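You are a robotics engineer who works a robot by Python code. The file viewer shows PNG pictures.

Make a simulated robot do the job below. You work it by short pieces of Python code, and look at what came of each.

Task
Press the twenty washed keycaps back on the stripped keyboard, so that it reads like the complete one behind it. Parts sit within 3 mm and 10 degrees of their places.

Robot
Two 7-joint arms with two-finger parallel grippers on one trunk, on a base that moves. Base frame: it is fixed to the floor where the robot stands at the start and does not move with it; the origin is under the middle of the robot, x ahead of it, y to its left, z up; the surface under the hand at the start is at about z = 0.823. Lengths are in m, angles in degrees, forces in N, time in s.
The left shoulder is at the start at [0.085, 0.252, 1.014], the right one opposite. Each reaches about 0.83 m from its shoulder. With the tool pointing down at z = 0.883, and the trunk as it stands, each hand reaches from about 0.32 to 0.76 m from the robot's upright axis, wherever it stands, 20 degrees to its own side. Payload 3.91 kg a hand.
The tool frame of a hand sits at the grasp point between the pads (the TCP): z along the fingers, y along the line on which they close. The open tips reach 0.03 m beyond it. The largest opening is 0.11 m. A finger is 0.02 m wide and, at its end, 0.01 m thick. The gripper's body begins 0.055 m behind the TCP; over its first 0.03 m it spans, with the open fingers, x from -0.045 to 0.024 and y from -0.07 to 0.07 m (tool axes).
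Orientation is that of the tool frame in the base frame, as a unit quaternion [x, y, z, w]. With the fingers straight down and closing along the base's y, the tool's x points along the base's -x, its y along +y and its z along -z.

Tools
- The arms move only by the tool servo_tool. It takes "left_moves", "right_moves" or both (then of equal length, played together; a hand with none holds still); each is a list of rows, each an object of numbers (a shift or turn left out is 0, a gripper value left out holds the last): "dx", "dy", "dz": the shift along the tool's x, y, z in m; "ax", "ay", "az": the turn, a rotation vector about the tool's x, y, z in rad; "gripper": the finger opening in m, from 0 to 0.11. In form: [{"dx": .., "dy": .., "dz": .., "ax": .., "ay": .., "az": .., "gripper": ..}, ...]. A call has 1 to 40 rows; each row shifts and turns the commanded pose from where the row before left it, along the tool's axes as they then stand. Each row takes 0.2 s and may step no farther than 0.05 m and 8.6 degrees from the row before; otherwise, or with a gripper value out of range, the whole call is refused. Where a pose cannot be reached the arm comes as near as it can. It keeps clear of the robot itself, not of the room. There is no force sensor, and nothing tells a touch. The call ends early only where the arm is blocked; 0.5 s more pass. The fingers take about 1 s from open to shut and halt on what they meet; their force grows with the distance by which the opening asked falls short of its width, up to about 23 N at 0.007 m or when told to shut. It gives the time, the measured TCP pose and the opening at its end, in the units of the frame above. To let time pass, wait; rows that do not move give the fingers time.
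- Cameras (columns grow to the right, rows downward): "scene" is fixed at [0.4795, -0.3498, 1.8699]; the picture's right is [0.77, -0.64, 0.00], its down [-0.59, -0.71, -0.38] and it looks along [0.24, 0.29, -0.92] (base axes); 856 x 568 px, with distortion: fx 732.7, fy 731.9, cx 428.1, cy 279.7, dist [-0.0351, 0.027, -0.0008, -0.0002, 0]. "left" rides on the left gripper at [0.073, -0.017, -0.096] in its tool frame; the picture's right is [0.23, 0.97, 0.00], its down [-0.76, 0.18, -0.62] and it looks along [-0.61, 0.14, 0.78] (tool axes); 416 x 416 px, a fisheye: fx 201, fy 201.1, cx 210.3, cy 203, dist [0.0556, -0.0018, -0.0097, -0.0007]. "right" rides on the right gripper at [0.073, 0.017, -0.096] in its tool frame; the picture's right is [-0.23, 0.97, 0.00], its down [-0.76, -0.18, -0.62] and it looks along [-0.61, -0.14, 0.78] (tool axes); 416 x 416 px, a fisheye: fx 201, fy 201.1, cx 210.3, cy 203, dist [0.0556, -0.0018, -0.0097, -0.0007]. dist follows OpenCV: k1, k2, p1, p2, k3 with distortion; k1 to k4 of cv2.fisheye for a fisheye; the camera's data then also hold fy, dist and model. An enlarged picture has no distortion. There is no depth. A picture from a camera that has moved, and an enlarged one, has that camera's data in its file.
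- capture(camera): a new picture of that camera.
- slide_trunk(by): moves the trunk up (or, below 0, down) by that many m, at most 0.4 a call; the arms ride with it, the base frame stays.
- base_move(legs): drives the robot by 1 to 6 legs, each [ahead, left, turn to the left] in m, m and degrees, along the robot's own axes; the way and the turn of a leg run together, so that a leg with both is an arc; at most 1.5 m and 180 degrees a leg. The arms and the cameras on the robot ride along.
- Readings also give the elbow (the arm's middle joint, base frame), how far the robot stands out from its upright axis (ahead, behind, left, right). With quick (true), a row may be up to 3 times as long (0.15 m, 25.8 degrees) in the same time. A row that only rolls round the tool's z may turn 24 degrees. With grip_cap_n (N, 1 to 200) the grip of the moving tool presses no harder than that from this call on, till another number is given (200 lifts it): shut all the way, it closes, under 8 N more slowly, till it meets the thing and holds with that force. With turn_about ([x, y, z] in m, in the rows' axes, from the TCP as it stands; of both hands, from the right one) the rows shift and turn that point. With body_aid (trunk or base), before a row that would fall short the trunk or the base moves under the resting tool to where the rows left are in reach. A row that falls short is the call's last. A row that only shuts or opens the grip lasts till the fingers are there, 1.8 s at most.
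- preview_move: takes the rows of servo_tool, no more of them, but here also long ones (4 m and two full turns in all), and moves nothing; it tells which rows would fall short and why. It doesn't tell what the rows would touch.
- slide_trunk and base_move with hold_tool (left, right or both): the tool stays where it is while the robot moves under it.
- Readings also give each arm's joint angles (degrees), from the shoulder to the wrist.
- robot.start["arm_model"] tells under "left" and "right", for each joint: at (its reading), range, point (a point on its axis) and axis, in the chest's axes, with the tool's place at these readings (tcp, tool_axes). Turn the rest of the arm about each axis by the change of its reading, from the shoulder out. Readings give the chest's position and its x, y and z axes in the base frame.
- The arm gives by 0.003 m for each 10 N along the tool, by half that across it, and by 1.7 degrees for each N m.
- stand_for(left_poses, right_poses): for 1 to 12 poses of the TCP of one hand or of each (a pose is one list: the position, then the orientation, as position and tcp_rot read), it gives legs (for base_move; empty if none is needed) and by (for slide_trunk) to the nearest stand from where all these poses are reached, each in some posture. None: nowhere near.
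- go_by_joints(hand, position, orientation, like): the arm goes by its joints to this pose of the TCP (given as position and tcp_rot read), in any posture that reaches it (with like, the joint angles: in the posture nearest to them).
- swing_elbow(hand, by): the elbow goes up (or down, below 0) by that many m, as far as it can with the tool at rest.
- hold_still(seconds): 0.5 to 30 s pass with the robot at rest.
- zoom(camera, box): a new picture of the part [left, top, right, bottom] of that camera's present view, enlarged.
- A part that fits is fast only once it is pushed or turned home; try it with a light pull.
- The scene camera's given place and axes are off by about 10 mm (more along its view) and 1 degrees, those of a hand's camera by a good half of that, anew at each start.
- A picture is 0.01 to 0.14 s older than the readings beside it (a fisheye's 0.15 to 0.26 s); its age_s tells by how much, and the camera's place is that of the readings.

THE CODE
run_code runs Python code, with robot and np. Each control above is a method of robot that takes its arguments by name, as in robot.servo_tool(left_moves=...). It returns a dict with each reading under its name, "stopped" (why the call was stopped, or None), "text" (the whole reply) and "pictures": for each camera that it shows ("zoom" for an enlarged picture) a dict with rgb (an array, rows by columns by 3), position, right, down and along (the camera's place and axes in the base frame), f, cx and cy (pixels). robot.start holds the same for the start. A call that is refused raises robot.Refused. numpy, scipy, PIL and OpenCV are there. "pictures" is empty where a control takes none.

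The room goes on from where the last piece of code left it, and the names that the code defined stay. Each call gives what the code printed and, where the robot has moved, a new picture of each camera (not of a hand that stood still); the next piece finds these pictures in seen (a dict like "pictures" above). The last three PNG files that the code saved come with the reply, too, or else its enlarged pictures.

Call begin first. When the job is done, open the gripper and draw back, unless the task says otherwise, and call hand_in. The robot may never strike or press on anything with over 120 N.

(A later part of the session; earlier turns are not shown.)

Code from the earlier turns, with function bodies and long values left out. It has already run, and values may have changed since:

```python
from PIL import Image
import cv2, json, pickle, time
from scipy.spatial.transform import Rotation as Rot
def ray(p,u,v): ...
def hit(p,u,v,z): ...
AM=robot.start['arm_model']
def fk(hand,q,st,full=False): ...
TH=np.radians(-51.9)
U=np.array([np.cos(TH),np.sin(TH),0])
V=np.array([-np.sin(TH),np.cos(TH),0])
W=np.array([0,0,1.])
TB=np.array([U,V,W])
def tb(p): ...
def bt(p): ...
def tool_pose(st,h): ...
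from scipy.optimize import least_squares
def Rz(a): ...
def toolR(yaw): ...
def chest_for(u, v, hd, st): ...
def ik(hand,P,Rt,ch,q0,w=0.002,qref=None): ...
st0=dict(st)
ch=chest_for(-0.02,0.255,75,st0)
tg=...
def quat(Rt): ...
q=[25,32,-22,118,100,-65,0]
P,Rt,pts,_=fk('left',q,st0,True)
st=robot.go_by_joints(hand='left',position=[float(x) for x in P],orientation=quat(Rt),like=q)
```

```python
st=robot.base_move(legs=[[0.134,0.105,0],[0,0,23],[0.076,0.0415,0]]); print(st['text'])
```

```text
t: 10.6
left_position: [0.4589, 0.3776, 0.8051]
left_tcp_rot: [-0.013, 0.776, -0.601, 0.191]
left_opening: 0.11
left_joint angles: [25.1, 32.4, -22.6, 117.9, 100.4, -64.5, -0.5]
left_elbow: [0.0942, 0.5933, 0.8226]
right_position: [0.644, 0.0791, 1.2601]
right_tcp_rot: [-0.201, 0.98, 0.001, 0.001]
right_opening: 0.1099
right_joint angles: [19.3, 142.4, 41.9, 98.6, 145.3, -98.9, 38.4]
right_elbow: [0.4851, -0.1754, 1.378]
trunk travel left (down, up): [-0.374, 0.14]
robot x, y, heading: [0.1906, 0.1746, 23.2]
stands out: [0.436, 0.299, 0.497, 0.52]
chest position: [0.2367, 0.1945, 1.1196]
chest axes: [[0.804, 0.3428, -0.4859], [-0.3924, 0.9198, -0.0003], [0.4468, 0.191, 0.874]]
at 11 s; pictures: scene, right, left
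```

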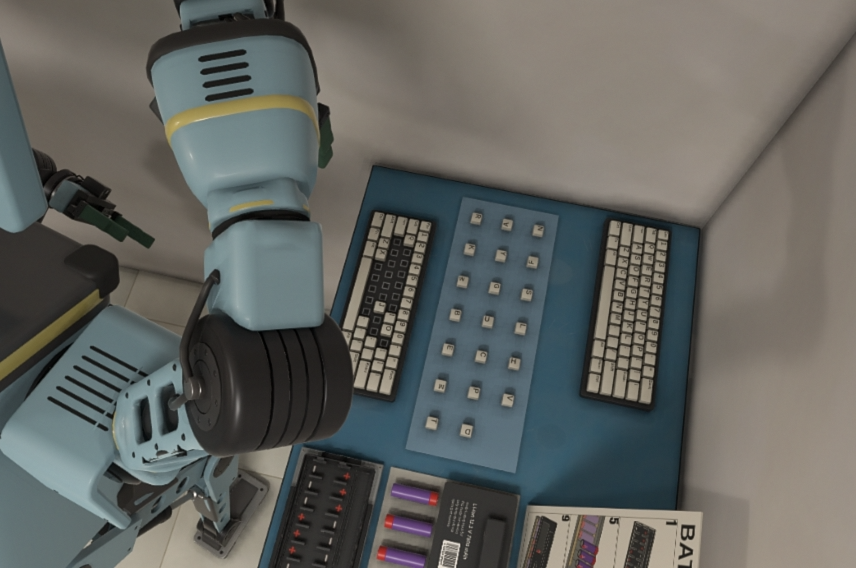

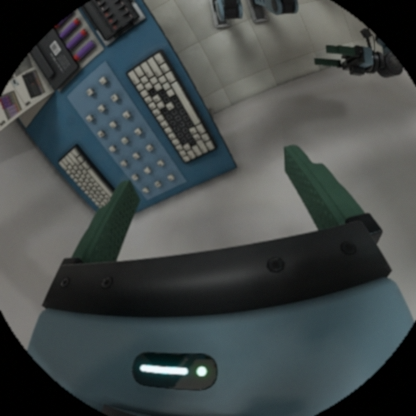

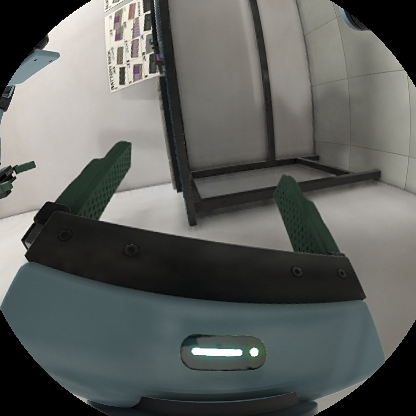

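```python
CMD={}
def sync(h):
    CMD[h]=tool_pose(st,h)
sync('left'); sync('right')
def mkrows(P0,R0,wps,step=0.03,astep=7.0):
    rows=[];P,Rm=P0.copy(),R0.copy()
    for wp in wps:
        P1,R1=wp[0],wp[1]; g=wp[2] if len(wp)>2 else None; s_=wp[3] if len(wp)>3 else step
        rv=Rot.from_matrix(Rm.T@R1).as_rotvec()
        n=max(1,int(np.ceil(np.linalg.norm(P1-P)/s_-1e-6)),int(np.ceil(np.degrees(np.linalg.norm(rv))/astep-1e-6)))
        dP=(P1-P)/n; dR=Rot.from_rotvec(rv/n).as_matrix()
        for i in range(n):
            d=Rm.T@dP; row=dict(dx=float(d[0]),dy=float(d[1]),dz=float(d[2]),ax=float(rv[0]/n),ay=float(rv[1]/n),az=float(rv[2]/n))
            if g is not None: row['gripper']=float(g)
            rows.append(row); P=P+dP; Rm=Rm@dR
    return rows,P,Rm
def run(h,wps,step=0.03,verbose=True,**kw):
    global st
    rows,P,Rm=mkrows(*CMD[h],wps,step)
    for i in range(0,len(rows),40):
        st=robot.servo_tool(**{h+'_moves':rows[i:i+40]},**kw)
        if st['stopped']:
            print('STOPPED',st['text']); sync(h); raise RuntimeError('stopped')
    CMD[h]=(P,Rm)
    if verbose: show(h)
    return st
def show(h='right'):
    p,R_=tool_pose(st,h); P,Rm=CMD[h]
    print(h,'at',tb(p),'err mm',np.round(1000*tb(p-P),1),'rot',np.round(np.degrees(tb(Rot.from_matrix(R_@Rm.T).as_rotvec())),2),'open',st[h+'_opening'],'elbow',np.round(tb(st[h+'_elbow']),2),'q',st[h+'_joint angles'])
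def prev(h,wps,step=0.05):
    rows,_,_=mkrows(*CMD[h],wps,step); print(robot.preview_move(**{h+'_moves':rows})['text'])
wps=[(bt([0.47,0.55,1.02]),toolR(0),0.03)]
prev('right',wps)
run('right',wps); print(st['text'])
```

```text
every row is in reach
right at [0.4713 0.5503 1.0193] err mm [ 1.3  0.3 -0.7] rot [ 0.15  0.07 -0.18] open 0.0304 elbow [0.55 0.26 1.23] q [7.2, 112.7, 27.5, 116.8, 110.6, -83.9, 20.6]
t: 13.2
left_position: [0.4586, 0.3775, 0.8054]
left_tcp_rot: [-0.014, 0.776, -0.601, 0.192]
left_opening: 0.11
left_joint angles: [25.2, 32.4, -22.6, 117.9, 100.4, -64.5, -0.5]
left_elbow: [0.0942, 0.5933, 0.8226]
right_position: [0.7239, -0.0313, 1.0193]
right_tcp_rot: [-0.325, 0.946, 0.001, 0.001]
right_opening: 0.0304
right_joint angles: [7.2, 112.7, 27.5, 116.8, 110.6, -83.9, 20.6]
right_elbow: [0.5423, -0.2766, 1.2304]
right joints allow a turn about the tool's z of: [170.0, -190.0]
trunk travel left (down, up): [-0.374, 0.14]
robot x, y, heading: [0.1908, 0.1749, 23.2]
stands out: [0.464, 0.3, 0.497, 0.632]
chest position: [0.2362, 0.1943, 1.1196]
chest axes: [[0.8043, 0.343, -0.4853], [-0.3924, 0.9198, -0.0002], [0.4463, 0.1906, 0.8744]]
at 13 s; pictures: scene, right
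```

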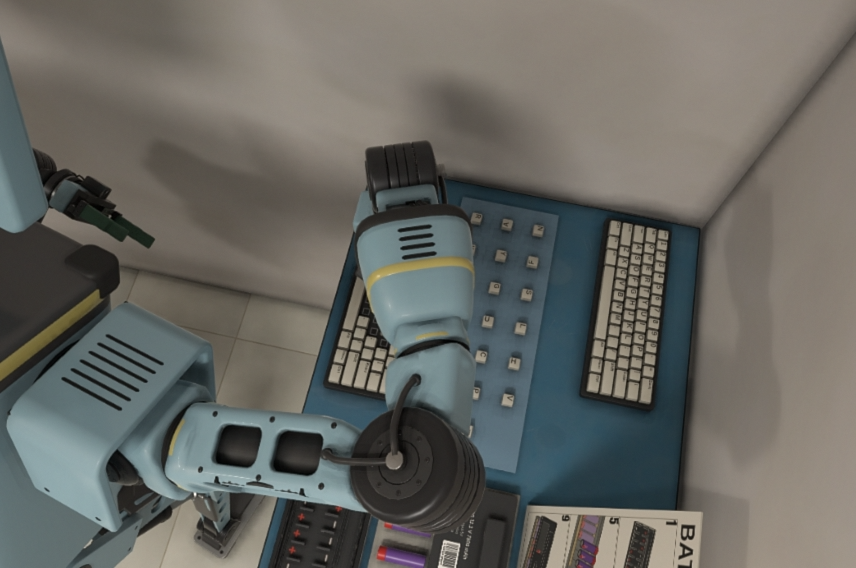

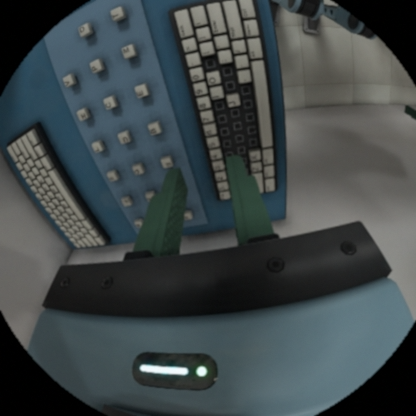

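```python
def zm(cam,box):
    r=robot.zoom(camera=cam,box=[int(b) for b in box]); p=r['pictures']['zoom']; return p
def save(imgs,name,s=2):
    if not isinstance(imgs,list): imgs=[imgs]
    imgs=[i['rgb'] if isinstance(i,dict) else i for i in imgs]
    Image.fromarray(cv2.resize(np.hstack(imgs),None,fx=s,fy=s,interpolation=cv2.INTER_CUBIC)).save(name+'.png')
run('right',[(bt([0.425,0.56,0.93]),toolR(0),0.11)])
a=zm('right',[150,100,270,220]); b=zm('right',[175,130,245,200]); print(a['f'],b['f'])
save([a,b],'a')
```

```text
right at [0.4254 0.5597 0.9309] err mm [ 0.4 -0.3  0.9] rot [-0.07 -0.22 -0.18] open 0.1099 elbow [0.55 0.3  1.23] q [-6.7, 118.8, 26.3, 123.7, 103.0, -67.2, 31.4]
627.4 1138.4
at 14 s; pictures: scene, right, a.png
```

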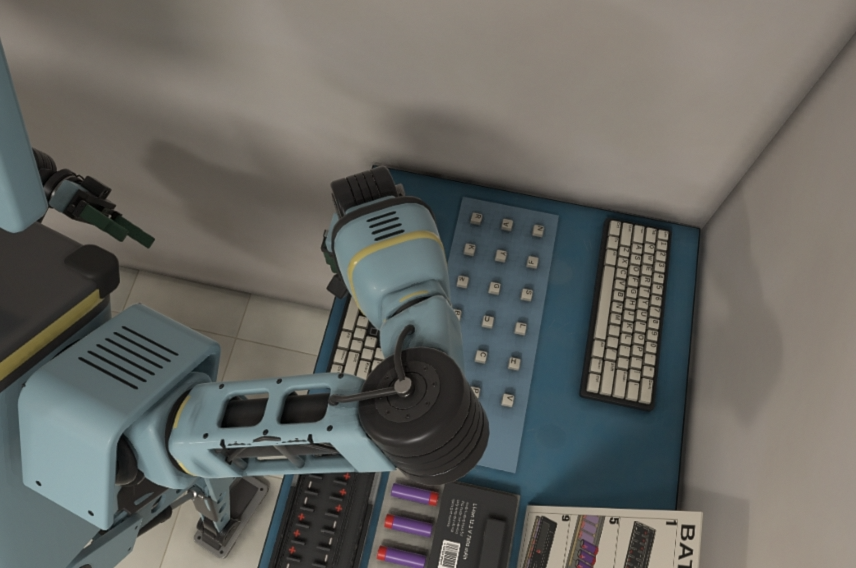

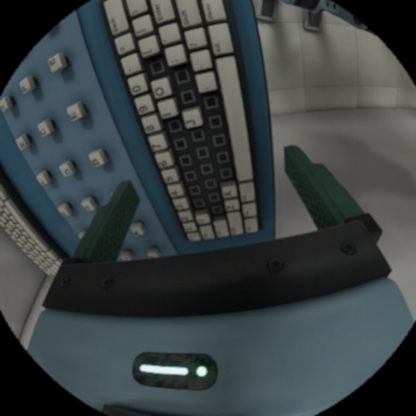

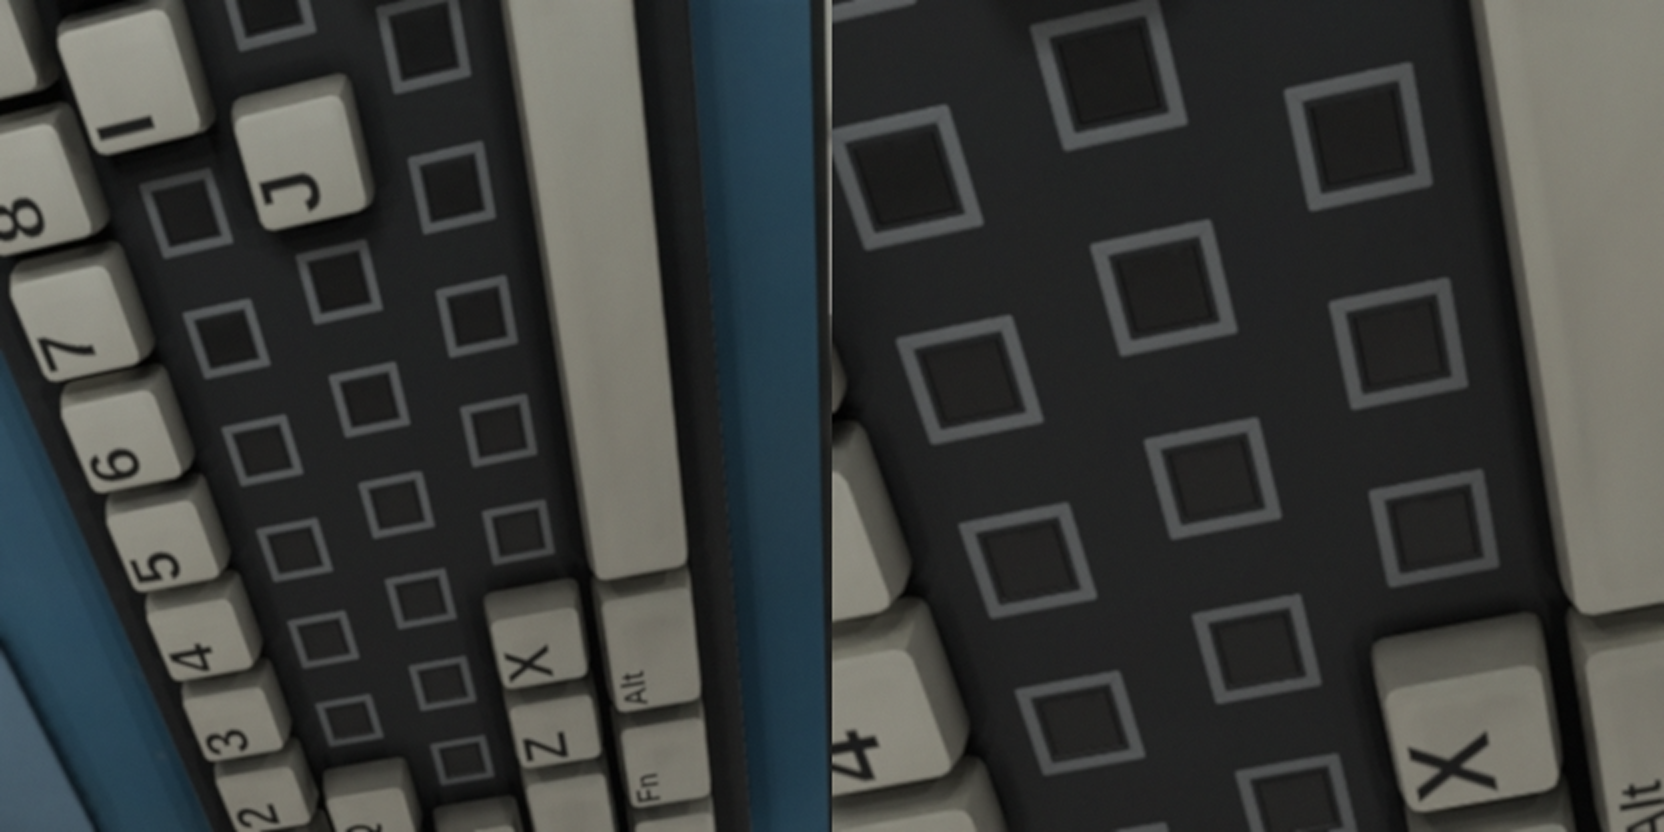

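```python
KEY={}
for row,(letters,x0) in {1:('QWERTYUIOP',2.0),0:('ASDFGHJKL',2.25),-1:('ZXCVBNM',2.75)}.items():
    for i,c in enumerate(letters): KEY[c]=(x0+i,row)
MISS=list('WERTYUPASDFGHKLCVBNM')
def nomcam(h):
    s=1 if h=='right' else -1
    p=robot.start['pictures'][h]; P,Rt=tool_pose(robot.start,h)
    Rc=np.array([p['right'],p['down'],p['along']]).T
    u_,_,v_=np.linalg.svd(Rt.T@Rc); return Rt.T@(p['position']-P),u_@v_
NC={h:nomcam(h) for h in('left','right')}; print(NC)
CAL={'right':np.zeros(6),'left':np.zeros(6)}
def camRT(p,h='right',cal=None):
    # camera pose in TABLE frame, with the correction in the camera's own axes
    cal=CAL[h] if cal is None else cal
    Rc=np.array([p['right'],p['down'],p['along']]).T; u_,_,v_=np.linalg.svd(Rc); Rc=u_@v_
    return TB@(p['position']+Rc@cal[:3]),TB@Rc@Rot.from_rotvec(cal[3:]).as_matrix()
def proj(p,X,cam):
    c,Rc=cam; x=(np.atleast_2d(X)-c)@Rc
    return np.c_[p['f']*x[:,0]/x[:,2]+p['cx'],p['f']*x[:,1]/x[:,2]+p['cy']]
def backp(p,uv,z,cam):
    c,Rc=cam; uv=np.atleast_2d(uv).astype(float); d=np.c_[(uv[:,0]-p['cx'])/p['f'],(uv[:,1]-p['cy'])/p['f'],np.ones(len(uv))]@Rc.T
    return c+d*((z-c[2])/d[:,2])[:,None]
def ortho(p,cam,cen,half,res=0.0001,yaw=0):
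    # picture right = -v (along the row), picture up = +u
    hx,hy=(half,half) if np.isscalar(half) else half
    nx,ny=int(round(hx/res)),int(round(hy/res))
    gx,gy=np.meshgrid(np.arange(-nx,nx+1)*res,np.arange(-ny,ny+1)*res)
    ex=Rz(yaw)@np.array([0,-1.,0]); ey=Rz(yaw)@np.array([-1.,0,0])
    X=np.array(cen)+gx.reshape(-1,1)*ex+gy.reshape(-1,1)*ey
    uv=proj(p,X,cam).astype(np.float32).reshape(gx.shape+(2,))
    return cv2.remap(p['rgb'],uv[...,0],uv[...,1],cv2.INTER_CUBIC,borderValue=(255,0,255))
KB=np.array([0.425,0.56,0.84,0.0,0.01905]) # u,v of key coordinate (6.25,0), z, yaw deg, pitch
def kpos(k,KB_=None):
    K=KB if KB_ is None else KB_; x,y=KEY[k] if isinstance(k,str) else k
    return np.array([K[0],K[1],K[2]])+Rz(K[3])@np.array([y*K[4],-(x-6.25)*K[4],0])
o=ortho(a,camRT(a),KB[:3],(0.1,0.05),0.0002); save(o,'a',1.5)
```

```text
{'left': (array([ 0.0727, -0.0165, -0.0955]), array([[ 0.2259, -0.7616, -0.6074],
       [ 0.9741,  0.1767,  0.1408],
       [ 0.0001, -0.6235,  0.7818]])), 'right': (array([ 0.0723,  0.0165, -0.095 ]), array([[-0.2268, -0.7618, -0.6068],
       [ 0.9739, -0.1765, -0.1425],
       [ 0.0015, -0.6233,  0.782 ]]))}
at 14 s; pictures: a.png
```

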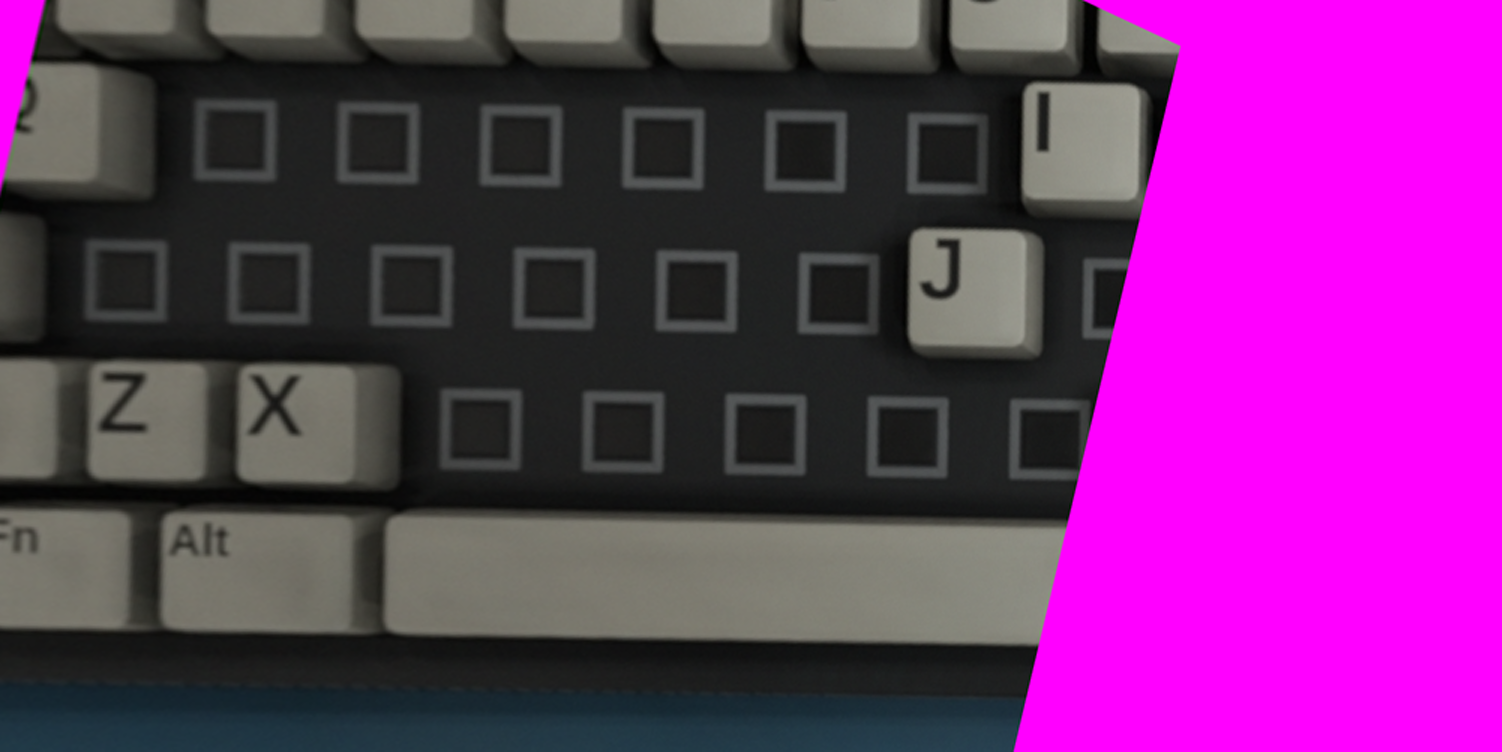

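```python
KB=np.array([0.4362,0.5673,0.84,-0.9,0.01905])
def frame_tpl(res,outer=0.0109,inner=0.0083,half=0.0066):
    n=int(round(half/res)); ss=5; g=(np.arange(-n*ss-ss//2,n*ss+ss//2+1))*res/ss
    m=np.maximum(abs(g[:,None]),abs(g[None,:])); t=((m<outer/2)&(m>inner/2)).astype(np.float32)
    return cv2.GaussianBlur(t.reshape(2*n+1,ss,2*n+1,ss).mean((1,3)),(0,0),0.0002/res)
TPL=frame_tpl(0.0001)
def peak(r):
    j,i=np.unravel_index(np.argmax(r),r.shape); dx=dy=0
    if 0<i<r.shape[1]-1: dx=0.5*(r[j,i-1]-r[j,i+1])/(r[j,i-1]-2*r[j,i]+r[j,i+1]-1e-12)
    if 0<j<r.shape[0]-1: dy=0.5*(r[j-1,i]-r[j+1,i])/(r[j-1,i]-2*r[j,i]+r[j+1,i]-1e-12)
    return i+dx-(r.shape[1]-1)/2,j+dy-(r.shape[0]-1)/2,r[j,i]
def find_sockets(p,keys=None,search=0.007,cam=None,thr=0.8):
    cam=camRT(p) if cam is None else cam; out={}
    for k in (MISS if keys is None else keys):
        X=kpos(k); uv=proj(p,X,cam)[0]
        if not(0<uv[0]<p['rgb'].shape[1] and 0<uv[1]<p['rgb'].shape[0]): continue
        o=ortho(p,cam,X,0.0066+search,0.0001,KB[3]); g=o.astype(np.float32).mean(2)
        dx,dy,s=peak(cv2.matchTemplate(g,TPL,cv2.TM_CCOEFF_NORMED))
        if s>thr:
            Y=X+Rz(KB[3])@np.array([-dy*1e-4,-dx*1e-4,0]); out[k]=(proj(p,Y,cam)[0],Y-X,s)
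    return out
def boxfor(X,half,h='right'):
    # fisheye box round the table point X
    P,Rt=tool_pose(st,h); c=P+Rt@NC[h][0]; Rc=Rt@NC[h][1]; x=(bt(X)-c)@Rc
    K=np.array([[201,0,210.3],[0,201.1,203],[0,0,1]]); uv=cv2.fisheye.projectPoints(x.reshape(1,1,3),np.zeros(3),np.zeros(3),K,np.array([0.0556,-0.0018,-0.0097,-0.0007]))[0][0,0]
    uv=np.clip(np.round(uv),half,416-half)
    return [uv[0]-half,uv[1]-half,uv[0]+half,uv[1]+half]
views=[]
def addview(half=62):
    p=zm('right',boxfor(kpos('G'),half)); d=find_sockets(p); views.append((p,d,dict(st)))
    print(len(d),'mean off mm',np.round(1000*np.mean([v[1] for v in d.values()],0),2) if d else None,'score',np.round(np.mean([v[2] for v in d.values()]),2) if d else None)
addview()
for (u,v,z,y) in [(0.436,0.60,0.93,0),(0.436,0.58,0.90,0),(0.46,0.60,0.90,0),(0.41,0.56,0.90,0),(0.436,0.57,0.98,0),(0.436,0.567,0.91,45),(0.436,0.567,0.91,90),(0.436,0.567,0.91,0),(0.436,0.567,0.91,-45),(0.436,0.567,0.91,-90),(0.436,0.567,0.93,0)]:
    run('right',[(bt([u,v,z]),toolR(y))]); addview()
```

```text
18 mean off mm [ 0.11 -0.05  0.  ] score 0.95
right at [0.4365 0.6014 0.9295] err mm [ 0.5  1.4 -0.5] rot [-0.07 -0.22 -0.03] open 0.1099 elbow [0.54 0.34 1.24] q [-12.9, 124.5, 30.0, 114.8, 107.1, -65.1, 26.9]
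15 mean off mm [-1.03  2.92  0.  ] score 0.94
right at [0.4363 0.5811 0.9   ] err mm [0.3 1.1 0. ] rot [ 0.07 -0.15 -0.29] open 0.1099 elbow [0.55 0.33 1.23] q [-13.7, 121.9, 26.8, 118.6, 101.9, -61.9, 29.5]
14 mean off mm [-0.87 -2.42  0.  ] score 0.9
right at [0.4604 0.6007 0.8999] err mm [ 0.4  0.7 -0.1] rot [-0.04 -0.11 -0.29] open 0.1099 elbow [0.54 0.34 1.23] q [-16.2, 122.9, 28.1, 111.7, 104.7, -62.3, 23.5]
13 mean off mm [0.81 1.59 0.  ] score 0.94
right at [0.4098 0.5604 0.9003] err mm [-0.2  0.4  0.3] rot [ 0.03 -0.25 -0.29] open 0.1099 elbow [0.55 0.32 1.23] q [-12.6, 120.9, 27.0, 125.2, 98.9, -62.2, 36.1]
16 mean off mm [-4.27 -3.69  0.  ] score 0.95
right at [0.4376 0.5708 0.9811] err mm [1.6 0.8 1.1] rot [ 0.11 -0.04  0.07] open 0.1099 elbow [0.54 0.29 1.25] q [-2.0, 118.8, 29.2, 119.4, 109.3, -74.1, 26.5]
18 mean off mm [1.47 2.14 0.  ] score 0.96
right at [0.4364 0.5683 0.9116] err mm [0.4 1.3 1.6] rot [-0.11 -0.01  0.25] open 0.1099 elbow [0.55 0.3  1.22] q [-12.7, 117.5, 29.2, 120.7, 100.5, -66.8, -15.4]
16 mean off mm [2.03 0.06 0.  ] score 0.87
right at [0.4361 0.5682 0.9115] err mm [0.1 1.2 1.5] rot [-0.05 -0.15 -0.05] open 0.1099 elbow [0.56 0.3  1.21] q [-13.5, 116.0, 31.7, 121.0, 99.7, -68.8, -59.8]
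14 mean off mm [0.01 7.   0.  ] score 0.93
right at [0.436  0.568  0.9111] err mm [-0.   1.   1.1] rot [ 0.03 -0.25 -0.03] open 0.1099 elbow [0.55 0.31 1.23] q [-10.8, 118.7, 27.0, 121.0, 101.1, -65.4, 29.7]
16 mean off mm [ 0.57 -0.95  0.  ] score 0.92
right at [0.4362 0.5682 0.9111] err mm [0.2 1.2 1.1] rot [ 0.1  -0.24 -0.21] open 0.1099 elbow [0.54 0.31 1.24] q [-8.7, 120.8, 23.5, 121.0, 102.6, -62.7, 74.4]
17 mean off mm [-3.2  -0.12  0.  ] score 0.95
right at [0.4369 0.5683 0.9104] err mm [0.9 1.3 0.4] rot [-0.16 -0.2   0.05] open 0.1099 elbow [0.54 0.32 1.25] q [-7.7, 122.9, 21.1, 120.9, 104.1, -60.5, 118.4]
12 mean off mm [-5.41  1.15  0.  ] score 0.93
right at [0.4368 0.5662 0.9309] err mm [ 0.8 -0.8  0.9] rot [ 0.36 -0.    0.07] open 0.1099 elbow [0.55 0.3  1.23] q [-8.3, 118.0, 27.6, 121.1, 103.0, -67.8, 28.8]
16 mean off mm [-0.39 -0.12  0.  ] score 0.92
at 32 s; pictures: scene, right, 048_zoom.png, 050_zoom.png, 052_zoom.png
```

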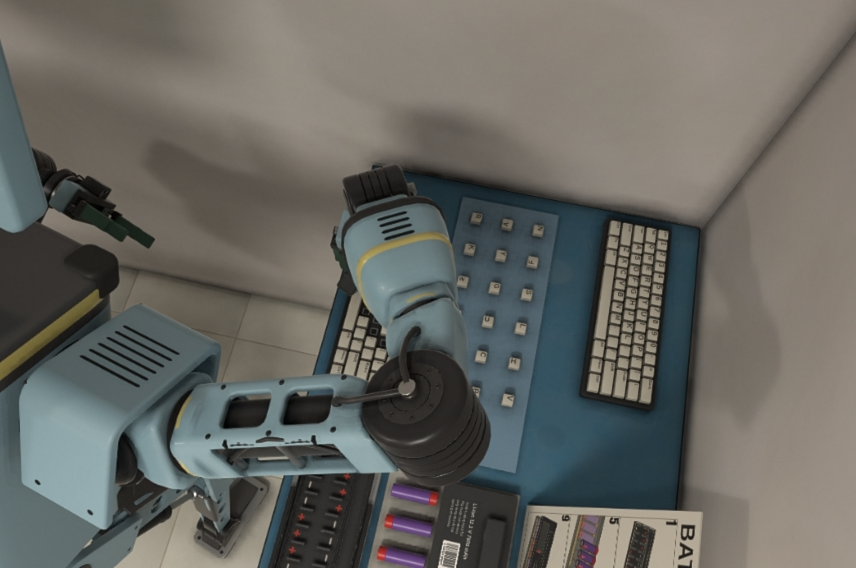

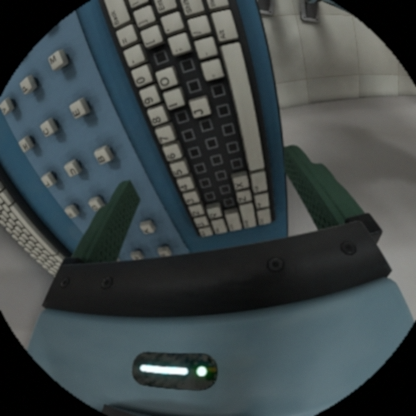

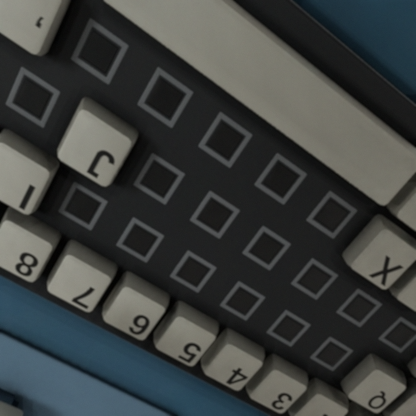

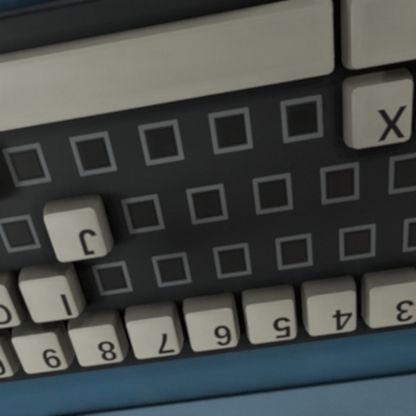

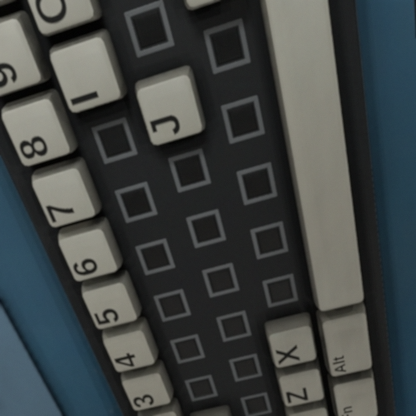

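```python
def resid(x,fixp=None):
    K=x[6:11].copy()
    if fixp: K[4]=fixp
    out=[]
    for p,d,_ in views:
        cam=camRT(p,cal=x[:6]); X=np.array([kpos(k,K) for k in d]); uv=np.array([v[0] for v in d.values()])
        out.append((backp(p,uv,K[2],cam)-X)[:,:2]*1000)
    return out
for fixp in(None,0.01905,0.019):
    s=least_squares(lambda x:np.r_[np.concatenate(resid(x,fixp)).ravel(),x[:3]/0.02,x[3:6]/0.03],np.r_[np.zeros(6),KB],x_scale=[1e-3]*3+[1e-2]*3+[1e-3]*3+[1,1e-4],loss='soft_l1')
    print(fixp,s.x[:3]*1000,np.degrees(s.x[3:6]),s.x[6:10],s.x[10]*1000,s.cost)
for r_ in resid(s.x,fixp): print(r_.mean(0),r_.std(0))
# per view PnP
def pnp(p,d,K=None):
    X=np.array([kpos(k,K) for k in d]); uv=np.array([v[0] for v in d.values()]); c0,R0=camRT(p)
    f=lambda x:(proj(p,X,(c0+x[:3],Rot.from_rotvec(x[3:]).as_matrix()@R0))-uv).ravel()
    s=least_squares(f,np.zeros(6),x_scale=1e-3,loss='soft_l1',f_scale=0.3); return s.x,np.sqrt(np.mean(s.fun**2))
CAL['right']=s.x[:6]; KB=s.x[6:11].copy(); KB[4]=fixp
for p,d,_ in views:
    x,e=pnp(p,d); print(np.round(x[:3]*1000,2),np.round(np.degrees(x[3:]),2),round(e,2))
```

```text
None [-1.8049  3.3812 -3.6288] [ 1.3515  1.6577 -0.8897] [0.4336 0.5701 0.8263 0.6561] 20.576642609620777 196.29104397658412
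0.01905 [-0.3586  4.8843  5.868 ] [ 2.3213  1.4355 -1.444 ] [0.4339 0.5701 0.8294 1.0121] 19.05 254.8057793423617
0.019 [-0.3221  5.0215  6.0898] [ 2.357   1.4287 -1.458 ] [0.4339 0.5701 0.8296 1.0216] 19.05 258.2111374913281
[-0.0343 -0.0089] [0.3698 0.4069]
[0.0571 1.9787] [0.5516 0.8143]
[ 0.1155 -1.3519] [0.2522 0.1583]
[1.4529 1.3792] [0.6157 0.6803]
[-3.4905 -1.6481] [0.4465 0.2546]
[ 0.6352 -0.6411] [0.7477 1.4607]
[ 0.3893 -1.673 ] [1.477  0.8711]
[-1.4262  1.8685] [0.3308 0.9943]
[ 0.719 -0.252] [1.7463 0.8681]
[0.1514 0.9777] [0.666  0.8879]
[0.4582 0.5124] [1.2689 0.9095]
[-0.541  -0.3864] [2.0461 1.1967]
[-0.96 -4.76 -7.77] [ 1.98 -0.47  0.02] 0.03
[-0.81 -7.16 -8.1 ] [ 1.96 -0.33 -0.16] 0.05
[-1.15 -3.66 -4.39] [ 2.01 -0.39 -0.08] 0.01
[-2.91 -5.5  -7.32] [ 1.97 -0.38 -0.08] 0.03
[ 3.34 -1.99 -7.52] [ 2.02 -0.4   0.04] 0.03
[ -1.65  -4.64 -14.93] [ 2.14 -0.37 -0.11] 0.05
[-0.89 -6.14 -3.32] [ 1.89  1.07 -2.84] 0.03
[ 4.72 -2.73 -8.63] [ 0.33  1.95 -0.23] 0.1
[ 2.61 -4.85 -7.17] [ 2.09 -0.34  3.  ] 0.09
[-2.32 -4.86 -7.8 ] [ 1.3  -1.6   1.23] 0.04
[-4.58 -2.5  -7.83] [-0.42 -2.03  2.81] 0.11
[-5.   -2.96 -8.57] [ 1.95 -0.31 -3.6 ] 0.04
at 32 s; pictures: none, as the robot has not moved
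```

```python
def hold(s=0.6):
    global st
    st=robot.hold_still(seconds=s); return st
CAL['right']=np.zeros(6); KB=np.array([0.4362,0.5673,0.84,-0.9,0.01905])
views=[]
hold(); show(); addview()
for (u,v,z,y) in [(0.436,0.60,0.93,0),(0.436,0.58,0.90,0),(0.46,0.60,0.90,0),(0.41,0.56,0.90,0),(0.436,0.57,0.98,0),(0.436,0.567,0.91,45),(0.436,0.567,0.91,90),(0.436,0.567,0.91,0),(0.436,0.567,0.91,-45),(0.436,0.567,0.91,-90),(0.436,0.567,0.93,0)]:
    run('right',[(bt([u,v,z]),toolR(y))],verbose=False); hold(0.8); show(); addview()
for fixp in(None,0.019,0.01905):
    s=least_squares(lambda x:np.r_[np.concatenate(resid(x,fixp)).ravel(),x[:3]/0.02,x[3:6]/0.03],np.r_[np.zeros(6),KB],x_scale=[1e-3]*3+[1e-2]*3+[1e-3]*3+[1,1e-4],loss='soft_l1')
    print(fixp,s.x[:3]*1000,np.degrees(s.x[3:6]),s.x[6:10],s.x[10]*1000,s.cost)
for r_ in resid(s.x,fixp): print(r_.mean(0),r_.std(0))
CAL['right']=s.x[:6]; KB=s.x[6:11].copy(); KB[4]=fixp
for p,d,_ in views:
    x,e=pnp(p,d); print(np.round(x[:3]*1000,2),np.round(np.degrees(x[3:]),2),round(e,2))
save(views[-1][0],'a',1)
```

```text
right at [0.4368 0.5663 0.931 ] err mm [ 0.8 -0.7  1. ] rot [ 0.11 -0.04 -0.03] open 0.1099 elbow [0.55 0.3  1.23] q [-8.3, 118.0, 27.6, 121.1, 103.0, -67.8, 29.0]
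16 mean off mm [-0.73 -0.13  0.  ] score 0.95
right at [0.4369 0.6    0.9309] err mm [0.9 0.  0.9] rot [ 0.11 -0.04 -0.03] open 0.1099 elbow [0.54 0.33 1.24] q [-13.3, 123.7, 30.9, 114.9, 106.6, -65.6, 27.1]
15 mean off mm [ 0.46 -0.15  0.  ] score 0.95
right at [0.4357 0.5807 0.9006] err mm [-0.3  0.7  0.6] rot [ 0.11 -0.04 -0.03] open 0.1099 elbow [0.55 0.32 1.23] q [-14.3, 121.1, 27.7, 118.7, 101.4, -62.5, 29.6]
14 mean off mm [-1.83 -0.12  0.  ] score 0.94
right at [0.4602 0.6002 0.9003] err mm [0.2 0.2 0.3] rot [ 0.11 -0.04 -0.03] open 0.1099 elbow [0.54 0.33 1.22] q [-16.8, 122.3, 28.9, 111.9, 104.1, -62.6, 23.7]
13 mean off mm [-0.79 -0.23  0.  ] score 0.95
right at [0.4112 0.5612 0.9004] err mm [1.2 1.2 0.4] rot [ 0.15  0.07 -0.18] open 0.1099 elbow [0.55 0.32 1.23] q [-12.4, 120.5, 27.2, 125.1, 99.0, -62.5, 35.7]
16 mean off mm [-0.44  1.46  0.  ] score 0.96
right at [0.4382 0.5707 0.9799] err mm [ 2.2  0.7 -0.1] rot [ 0.15  0.07 -0.18] open 0.1099 elbow [0.55 0.29 1.24] q [-1.8, 118.4, 29.4, 119.6, 109.1, -74.2, 26.6]
18 mean off mm [0.14 0.57 0.  ] score 0.94
right at [0.437  0.5686 0.9113] err mm [1.  1.6 1.3] rot [ 0.12 -0.11  0.09] open 0.1099 elbow [0.55 0.31 1.22] q [-12.3, 117.2, 29.3, 121.0, 100.1, -66.9, -15.1]
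17 mean off mm [1.8  3.56 0.  ] score 0.95
right at [0.4372 0.5682 0.9109] err mm [1.2 1.2 0.9] rot [0.1  0.05 0.2 ] open 0.1099 elbow [0.56 0.3  1.21] q [-15.3, 115.4, 32.7, 120.9, 98.7, -68.7, -59.9]
14 mean off mm [0.75 5.8  0.  ] score 0.95
right at [0.4368 0.5684 0.9107] err mm [0.8 1.4 0.7] rot [ 0.14 -0.29  0.07] open 0.1099 elbow [0.55 0.31 1.22] q [-11.4, 118.4, 27.5, 121.0, 100.7, -65.6, 29.9]
15 mean off mm [-0.02 -1.71  0.  ] score 0.95
right at [0.4367 0.5686 0.9111] err mm [0.7 1.6 1.1] rot [-0.15 -0.17  0.25] open 0.1099 elbow [0.55 0.31 1.23] q [-10.3, 119.8, 25.6, 120.9, 101.8, -64.2, 74.3]
17 mean off mm [-4.09 -1.    0.  ] score 0.95
right at [0.4369 0.5682 0.9109] err mm [0.9 1.2 0.9] rot [-0.05 -0.15  0.2 ] open 0.1099 elbow [0.54 0.31 1.24] q [-8.1, 122.1, 21.9, 121.0, 103.3, -61.3, 118.7]
13 mean off mm [-5.9   1.46  0.  ] score 0.95
right at [0.4371 0.5684 0.9292] err mm [ 1.1  1.4 -0.8] rot [ 0.22 -0.07 -0.29] open 0.1099 elbow [0.55 0.3  1.23] q [-8.9, 118.0, 28.2, 121.0, 102.8, -68.2, 29.2]
16 mean off mm [-0.2   1.16  0.  ] score 0.96
None [  1.7377  61.1158 -67.6369] [0.5511 0.0188 1.2811] [ 0.4334  0.571   0.9323 -1.9942] 18.71648396063229 47.85393594612894
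0.019 [  1.6985  55.5658 -62.7439] [0.3774 0.0478 1.2862] [ 0.4333  0.571   0.9233 -1.9924] 19.05 51.93183060790915
0.01905 [  1.6947  54.6403 -61.9434] [0.3486 0.0504 1.2916] [ 0.4333  0.571   0.9217 -1.9973] 19.05 53.46318230440811
[-0.2173 -0.3847] [0.1049 0.1895]
[ 0.3861 -0.4641] [0.036  0.0324]
[-1.0974 -0.3345] [0.1574 0.2149]
[-0.3822  0.1043] [0.0175 0.0525]
[0.6007 0.6048] [0.1033 0.0539]
[-0.1845  0.0824] [0.1486 0.1231]
[0.1923 0.7288] [0.0546 0.2192]
[ 0.0168 -0.1445] [0.133  0.1418]
[ 0.164  -1.5968] [0.1634 0.2348]
[-0.2585 -0.152 ] [0.1148 0.0806]
[0.546  0.0465] [0.1093 0.1881]
[0.0073 1.1032] [0.0148 0.0695]
[-1.69  0.34  1.12] [-0.13 -0.56  0.01] 0.03
[-2.1   1.04  0.03] [-0.17 -0.5  -0.08] 0.04
[-0.68  0.12  1.35] [-0.12 -0.54 -0.13] 0.03
[-1.38  0.19  0.38] [-0.13 -0.63 -0.03] 0.04
[-2.46 -0.25  0.  ] [-0.13 -0.57 -0.15] 0.03
[-2.43  0.29  1.06] [-0.16 -0.56 -0.17] 0.04
[-0.85 -1.85  0.5 ] [ 0.28 -0.27  0.01] 0.04
[ 0.09 -1.71  0.61] [ 0.59 -0.07 -0.01] 0.05
[-1.78  1.29  1.53] [-0.13 -0.44 -0.11] 0.03
[-0.91  1.56  0.58] [-0.51 -0.33  0.  ] 0.04
[-0.9   2.01  1.05] [-0.6   0.02 -0.17] 0.04
[-1.59 -0.54 -0.15] [-0.14 -0.47 -0.04] 0.03
at 59 s; pictures: scene, a.png
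```

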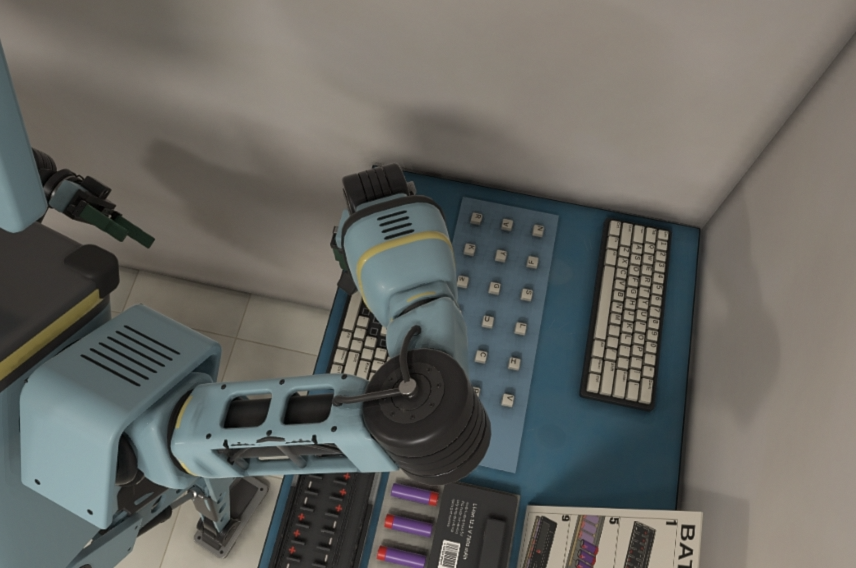

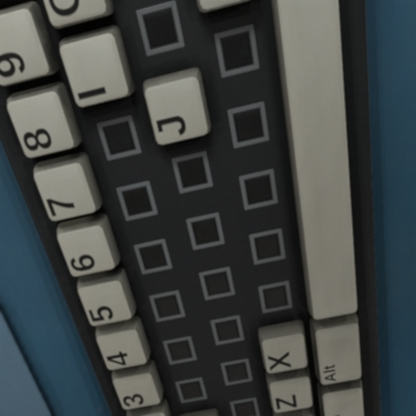

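```python
cmds=[(bt([u,v,z]),toolR(y)) for (u,v,z,y) in [(0.436,0.567,0.93,0),(0.436,0.60,0.93,0),(0.436,0.58,0.90,0),(0.46,0.60,0.90,0),(0.41,0.56,0.90,0),(0.436,0.57,0.98,0),(0.436,0.567,0.91,45),(0.436,0.567,0.91,90),(0.436,0.567,0.91,0),(0.436,0.567,0.91,-45),(0.436,0.567,0.91,-90),(0.436,0.567,0.93,0)]]
CAL['right']=np.zeros(6); KB=np.array([0.4362,0.5673,0.84,-0.9,0.01905])
def tilt(au,av): return Rot.from_rotvec(np.radians(au)*U+np.radians(av)*V).as_matrix()
for (u,v,z,au,av) in [(0.436,0.57,0.92,18,0),(0.436,0.59,0.92,-20,0),(0.445,0.57,0.93,0,18),(0.425,0.57,0.93,0,-18)]:
    run('right',[(bt([u,v,z]),tilt(au,av)@toolR(0))],verbose=False); hold(0.8); show(); addview(); cmds.append(CMD['right'])
run('right',[(bt([0.436,0.567,0.93]),toolR(0))],verbose=False)
# camera poses in keyboard coordinates
K0=np.array([0,0,0,0,0.01905])
def pnp_kb(p,d):
    X=np.array([kpos(k,K0) for k in d]); uv=np.array([v[0] for v in d.values()]); c0,R0=camRT(p); Rk=Rz(KB[3]); c0=Rk.T@(c0-KB[:3]); R0=Rk.T@R0
    f=lambda x:(proj(p,X,(c0+x[:3],Rot.from_rotvec(x[3:]).as_matrix()@R0))-uv).ravel()
    s=least_squares(f,np.zeros(6),x_scale=1e-3,loss='soft_l1',f_scale=0.3); return c0+s.x[:3],Rot.from_rotvec(s.x[3:]).as_matrix()@R0
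pk=[pnp_kb(p,d) for p,d,_ in views]
def he(x,poses):
    out=[]
    for (c,Rc),(P,Rt) in zip(pk,poses):
        Rk=Rot.from_rotvec(x[9:12]).as_matrix(); cw=x[6:9]+Rk@c; Rw=Rk@Rc
        Rtool=Rw@(Rot.from_rotvec(x[3:6]).as_matrix()@NC['right'][1]).T; Ptool=cw-Rtool@x[:3]
        out.append(np.r_[1000*(Ptool-tb(P)),np.degrees(Rot.from_matrix(Rtool@(TB@Rt).T).as_rotvec())])
    return np.array(out)
for name,poses in(('read',[tool_pose(s_,'right') for _,_,s_ in views]),('cmd',cmds)):
    s=least_squares(lambda x:(he(x,poses)*[1,1,1,4,4,4]).ravel(),np.r_[NC['right'][0],0,0,0,KB[:3],0,0,-0.015],x_scale=1e-3)
    print(name,'cam',s.x[:3]*1000,np.degrees(s.x[3:6]),'kb',s.x[6:9],np.degrees(s.x[9:])); print(np.round(he(s.x,poses),2))
save(views[-1][0],'a',1)
```

```text
right at [0.4364 0.5716 0.9192] err mm [ 0.4  1.6 -0.8] rot [-0.09 -0.29 -0.32] open 0.1099 elbow [0.57 0.24 1.17] q [-2.6, 104.1, 24.2, 130.7, 82.9, -61.2, 36.0]
16 mean off mm [-0.38 -2.96  0.  ] score 0.91
right at [0.437  0.5916 0.9202] err mm [1.  1.6 0.2] rot [-0.03 -0.16 -0.03] open 0.1099 elbow [0.51 0.39 1.24] q [-21.7, 133.7, 32.4, 103.2, 120.0, -78.7, 19.8]
15 mean off mm [-0.67  1.36  0.  ] score 0.94
right at [0.4457 0.57   0.9297] err mm [ 0.7  0.  -0.3] rot [-0.05 -0.09 -0.16] open 0.1099 elbow [0.56 0.28 1.19] q [-12.3, 109.8, 32.1, 111.6, 118.2, -70.2, 11.7]
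17 mean off mm [ 2.09 -0.13  0.  ] score 0.94
right at [0.4247 0.5696 0.9294] err mm [-0.3 -0.4 -0.6] rot [ 0.32 -0.12 -0.01] open 0.1099 elbow [0.52 0.35 1.26] q [-11.9, 129.3, 29.1, 127.5, 89.7, -71.4, 47.9]
16 mean off mm [-1.45  0.85  0.  ] score 0.95
read cam [ 68.6253  18.4891 -92.0904] [-0.4798  0.1713  0.0916] kb [0.4326 0.5713 0.8353] [-0.0022  0.0201 -1.0035]
[[-0.1   1.53 -1.02  0.07  0.03 -0.07]
 [-0.69  0.64  0.64  0.04  0.08 -0.09]
 [ 0.72 -0.25  0.16  0.11  0.03 -0.1 ]
 [ 0.56  0.67  0.24  0.08 -0.   -0.1 ]
 [-0.22 -0.17 -0.12  0.04 -0.07  0.05]
 [-0.95 -0.63  0.16  0.07 -0.08  0.05]
 [ 0.04 -0.31 -0.42  0.02  0.    0.03]
 [ 0.15 -0.19 -0.46  0.08  0.02  0.  ]
 [-0.11 -0.3  -0.4  -0.18 -0.03  0.03]
 [-0.27 -0.23 -0.24 -0.09 -0.01 -0.07]
 [-0.35 -0.01 -0.41 -0.03 -0.07 -0.1 ]
 [-0.64  0.15  0.45 -0.19 -0.05  0.12]
 [ 0.03 -0.7   0.56 -0.04  0.03  0.18]
 [ 0.   -0.26 -0.4   0.05  0.07 -0.03]
 [ 0.82 -0.2   0.53 -0.03  0.03  0.07]
 [ 1.    0.25  0.75 -0.04  0.09  0.01]]
cmd cam [ 69.1384  18.9595 -93.2006] [-0.3672  0.0901  0.2249] kb [0.4318 0.5701 0.8361] [-0.0167  0.0077 -1.1055]
[[-0.06  0.1  -0.39  0.09  0.1  -0.08]
 [-0.47 -0.08  1.16  0.05  0.15 -0.09]
 [-0.31 -0.36  0.39  0.13  0.1  -0.1 ]
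 [ 0.05  0.08  0.17  0.09  0.06 -0.11]
 [ 0.21  0.35 -0.09  0.1   0.1  -0.1 ]
 [ 0.47 -0.68 -0.31  0.12  0.09 -0.1 ]
 [-0.03  0.46  0.51 -0.01 -0.1   0.15]
 [ 0.05 -0.09  0.07  0.06 -0.03  0.24]
 [-0.1   0.33 -0.07 -0.14 -0.22  0.14]
 [-0.1   0.38  0.49 -0.24 -0.05  0.21]
 [ 0.06 -0.14  0.12  0.02 -0.15  0.14]
 [-0.27  0.76 -0.72 -0.07 -0.02 -0.13]
 [-0.35  0.52 -0.43 -0.23 -0.2  -0.08]
 [ 0.22  0.16 -0.65 -0.08  0.06 -0.07]
 [ 0.35 -0.94 -0.12 -0.13  0.04 -0.03]
 [ 0.27 -0.85 -0.12  0.15  0.07  0.01]]
at 69 s; pictures: scene, a.png
```

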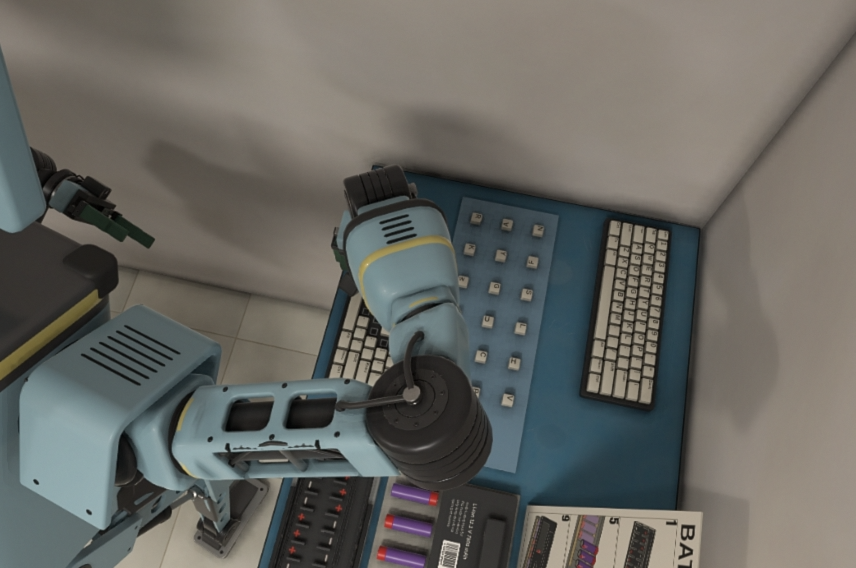

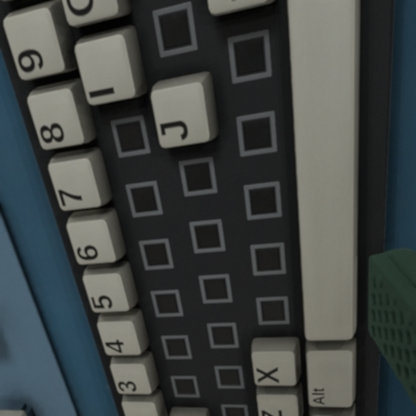

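```python
s=least_squares(lambda x:(he(x,[tool_pose(s_,'right') for _,_,s_ in views])*[1,1,1,4,4,4]).ravel(),np.r_[NC['right'][0],0,0,0,KB[:3],0,0,-0.015],x_scale=1e-3)
HEp=s.x[:3].copy(); HER=Rot.from_rotvec(s.x[3:6]).as_matrix()@NC['right'][1]
# nominal mount, averaged over the views
nomp=[];nomR=[]
for p,_,s_ in views:
    P,Rt=tool_pose(s_,'right'); nomp.append(Rt.T@(p['position']-P)); nomR.append(Rt.T@np.array([p['right'],p['down'],p['along']]).T)
nomp=np.mean(nomp,0); nomR=Rot.from_matrix(np.array(nomR)).mean().as_matrix(); print(nomp,nomR)
NC['right']=(nomp,nomR)
CAL['right']=np.r_[nomR.T@(HEp-nomp),Rot.from_matrix(nomR.T@HER).as_rotvec()]; print(CAL)
KB=np.r_[s.x[6:9],np.degrees(s.x[11]),0.01905]
for r_ in resid(np.r_[CAL['right'],KB]): print(r_.mean(0),end=' ')
sync('left'); print(tb(CMD['left'][0]),TB@CMD['left'][1])
RL=np.array([W,np.cross(U,W),U]).T
q,e=ik('left',bt([0.25,0.56,0.82]),RL,st,st['left_joint angles']); print(q,e,[tb(x) for x in fk('left',q,st,True)[2]])
prev('left',[(bt([0.1,0.58,0.82]),CMD['left'][1]),(bt([0.25,0.56,0.82]),RL)])
```

```text
[ 0.0728  0.0164 -0.0953] [[-0.2273 -0.761  -0.6076]
 [ 0.9738 -0.1778 -0.1417]
 [-0.0002 -0.6239  0.7815]]
{'right': array([0.0029, 0.0008, 0.0047, 0.0056, 0.0038, 0.0044]), 'left': array([0., 0., 0., 0., 0., 0.])}
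[-0.3381 -0.2467] [ 0.807  -0.4666] [-1.2273 -0.0965] [-0.401  -0.2755] [0.2925 1.4415] [0.1573 0.1285] [0.4589 0.1974] [ 0.3495 -1.2419] [ 0.5343 -1.7229] [ 0.1087 -0.0421] [1.6098 0.5473] [0.1978 1.0143] [ 0.2591 -0.8794] [-0.2866 -0.6681] [1.129  0.0762] [0.2188 0.4443] [-0.014   0.5938  0.8053] [[-0.3728 -0.0909  0.9235]
 [-0.8852  0.3334 -0.3245]
 [-0.2784 -0.9384 -0.2047]]
[ 58.79    13.16   -78.3431 100.0742 163.5816   4.8479  48.2933] 9.568483286281207e-05 [array([-0.1794,  0.3687,  1.1115]), array([-0.247 ,  0.3868,  1.1115]), array([-0.2565,  0.4395,  1.0272]), array([-0.2485,  0.5635,  0.8279]), array([-0.1482,  0.573 ,  0.808 ]), array([0.06  , 0.5599, 0.8198]), array([0.115 , 0.5599, 0.8199])]
every row is in reach
at 69 s; pictures: scene
```

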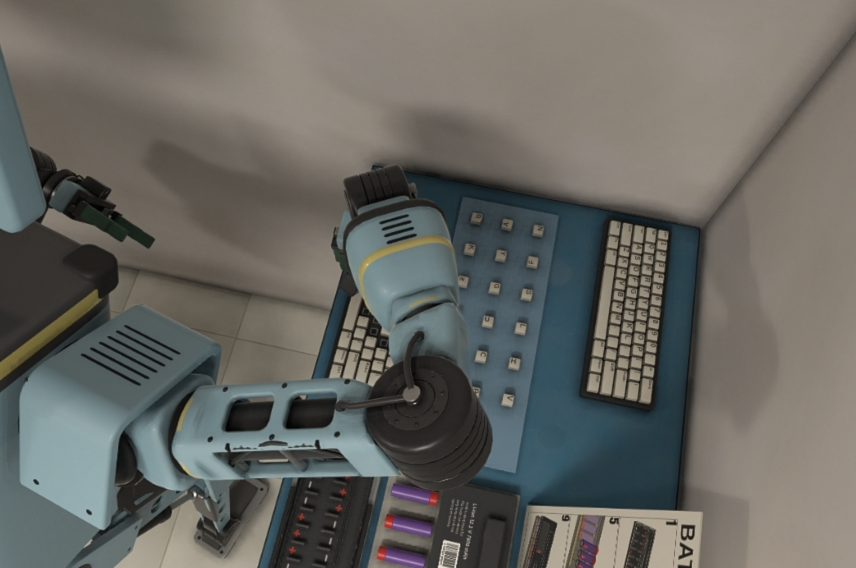

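```python
run('left',[(bt([0.1,0.58,0.82]),CMD['left'][1],0.04),(bt([0.25,0.56,0.81]),RL)]); hold()
a=zm('left',boxfor(kpos('G')+[0,0,0.01],50,'left')); b=zm('left',boxfor([0.54,0.39,0.83],30,'left')); print(a['f'],b['f'])
save([a,b],'a')
```

```text
left at [0.2508 0.5593 0.8098] err mm [ 0.8 -0.7 -0.2] rot [-0.07 -0.22  0.07] open 0.0406 elbow [-0.19  0.38  0.78] q [26.0, -7.1, -39.4, 98.7, 68.7, -38.3, 107.4]
599.0 994.2
at 74 s; pictures: scene, left, a.png
```

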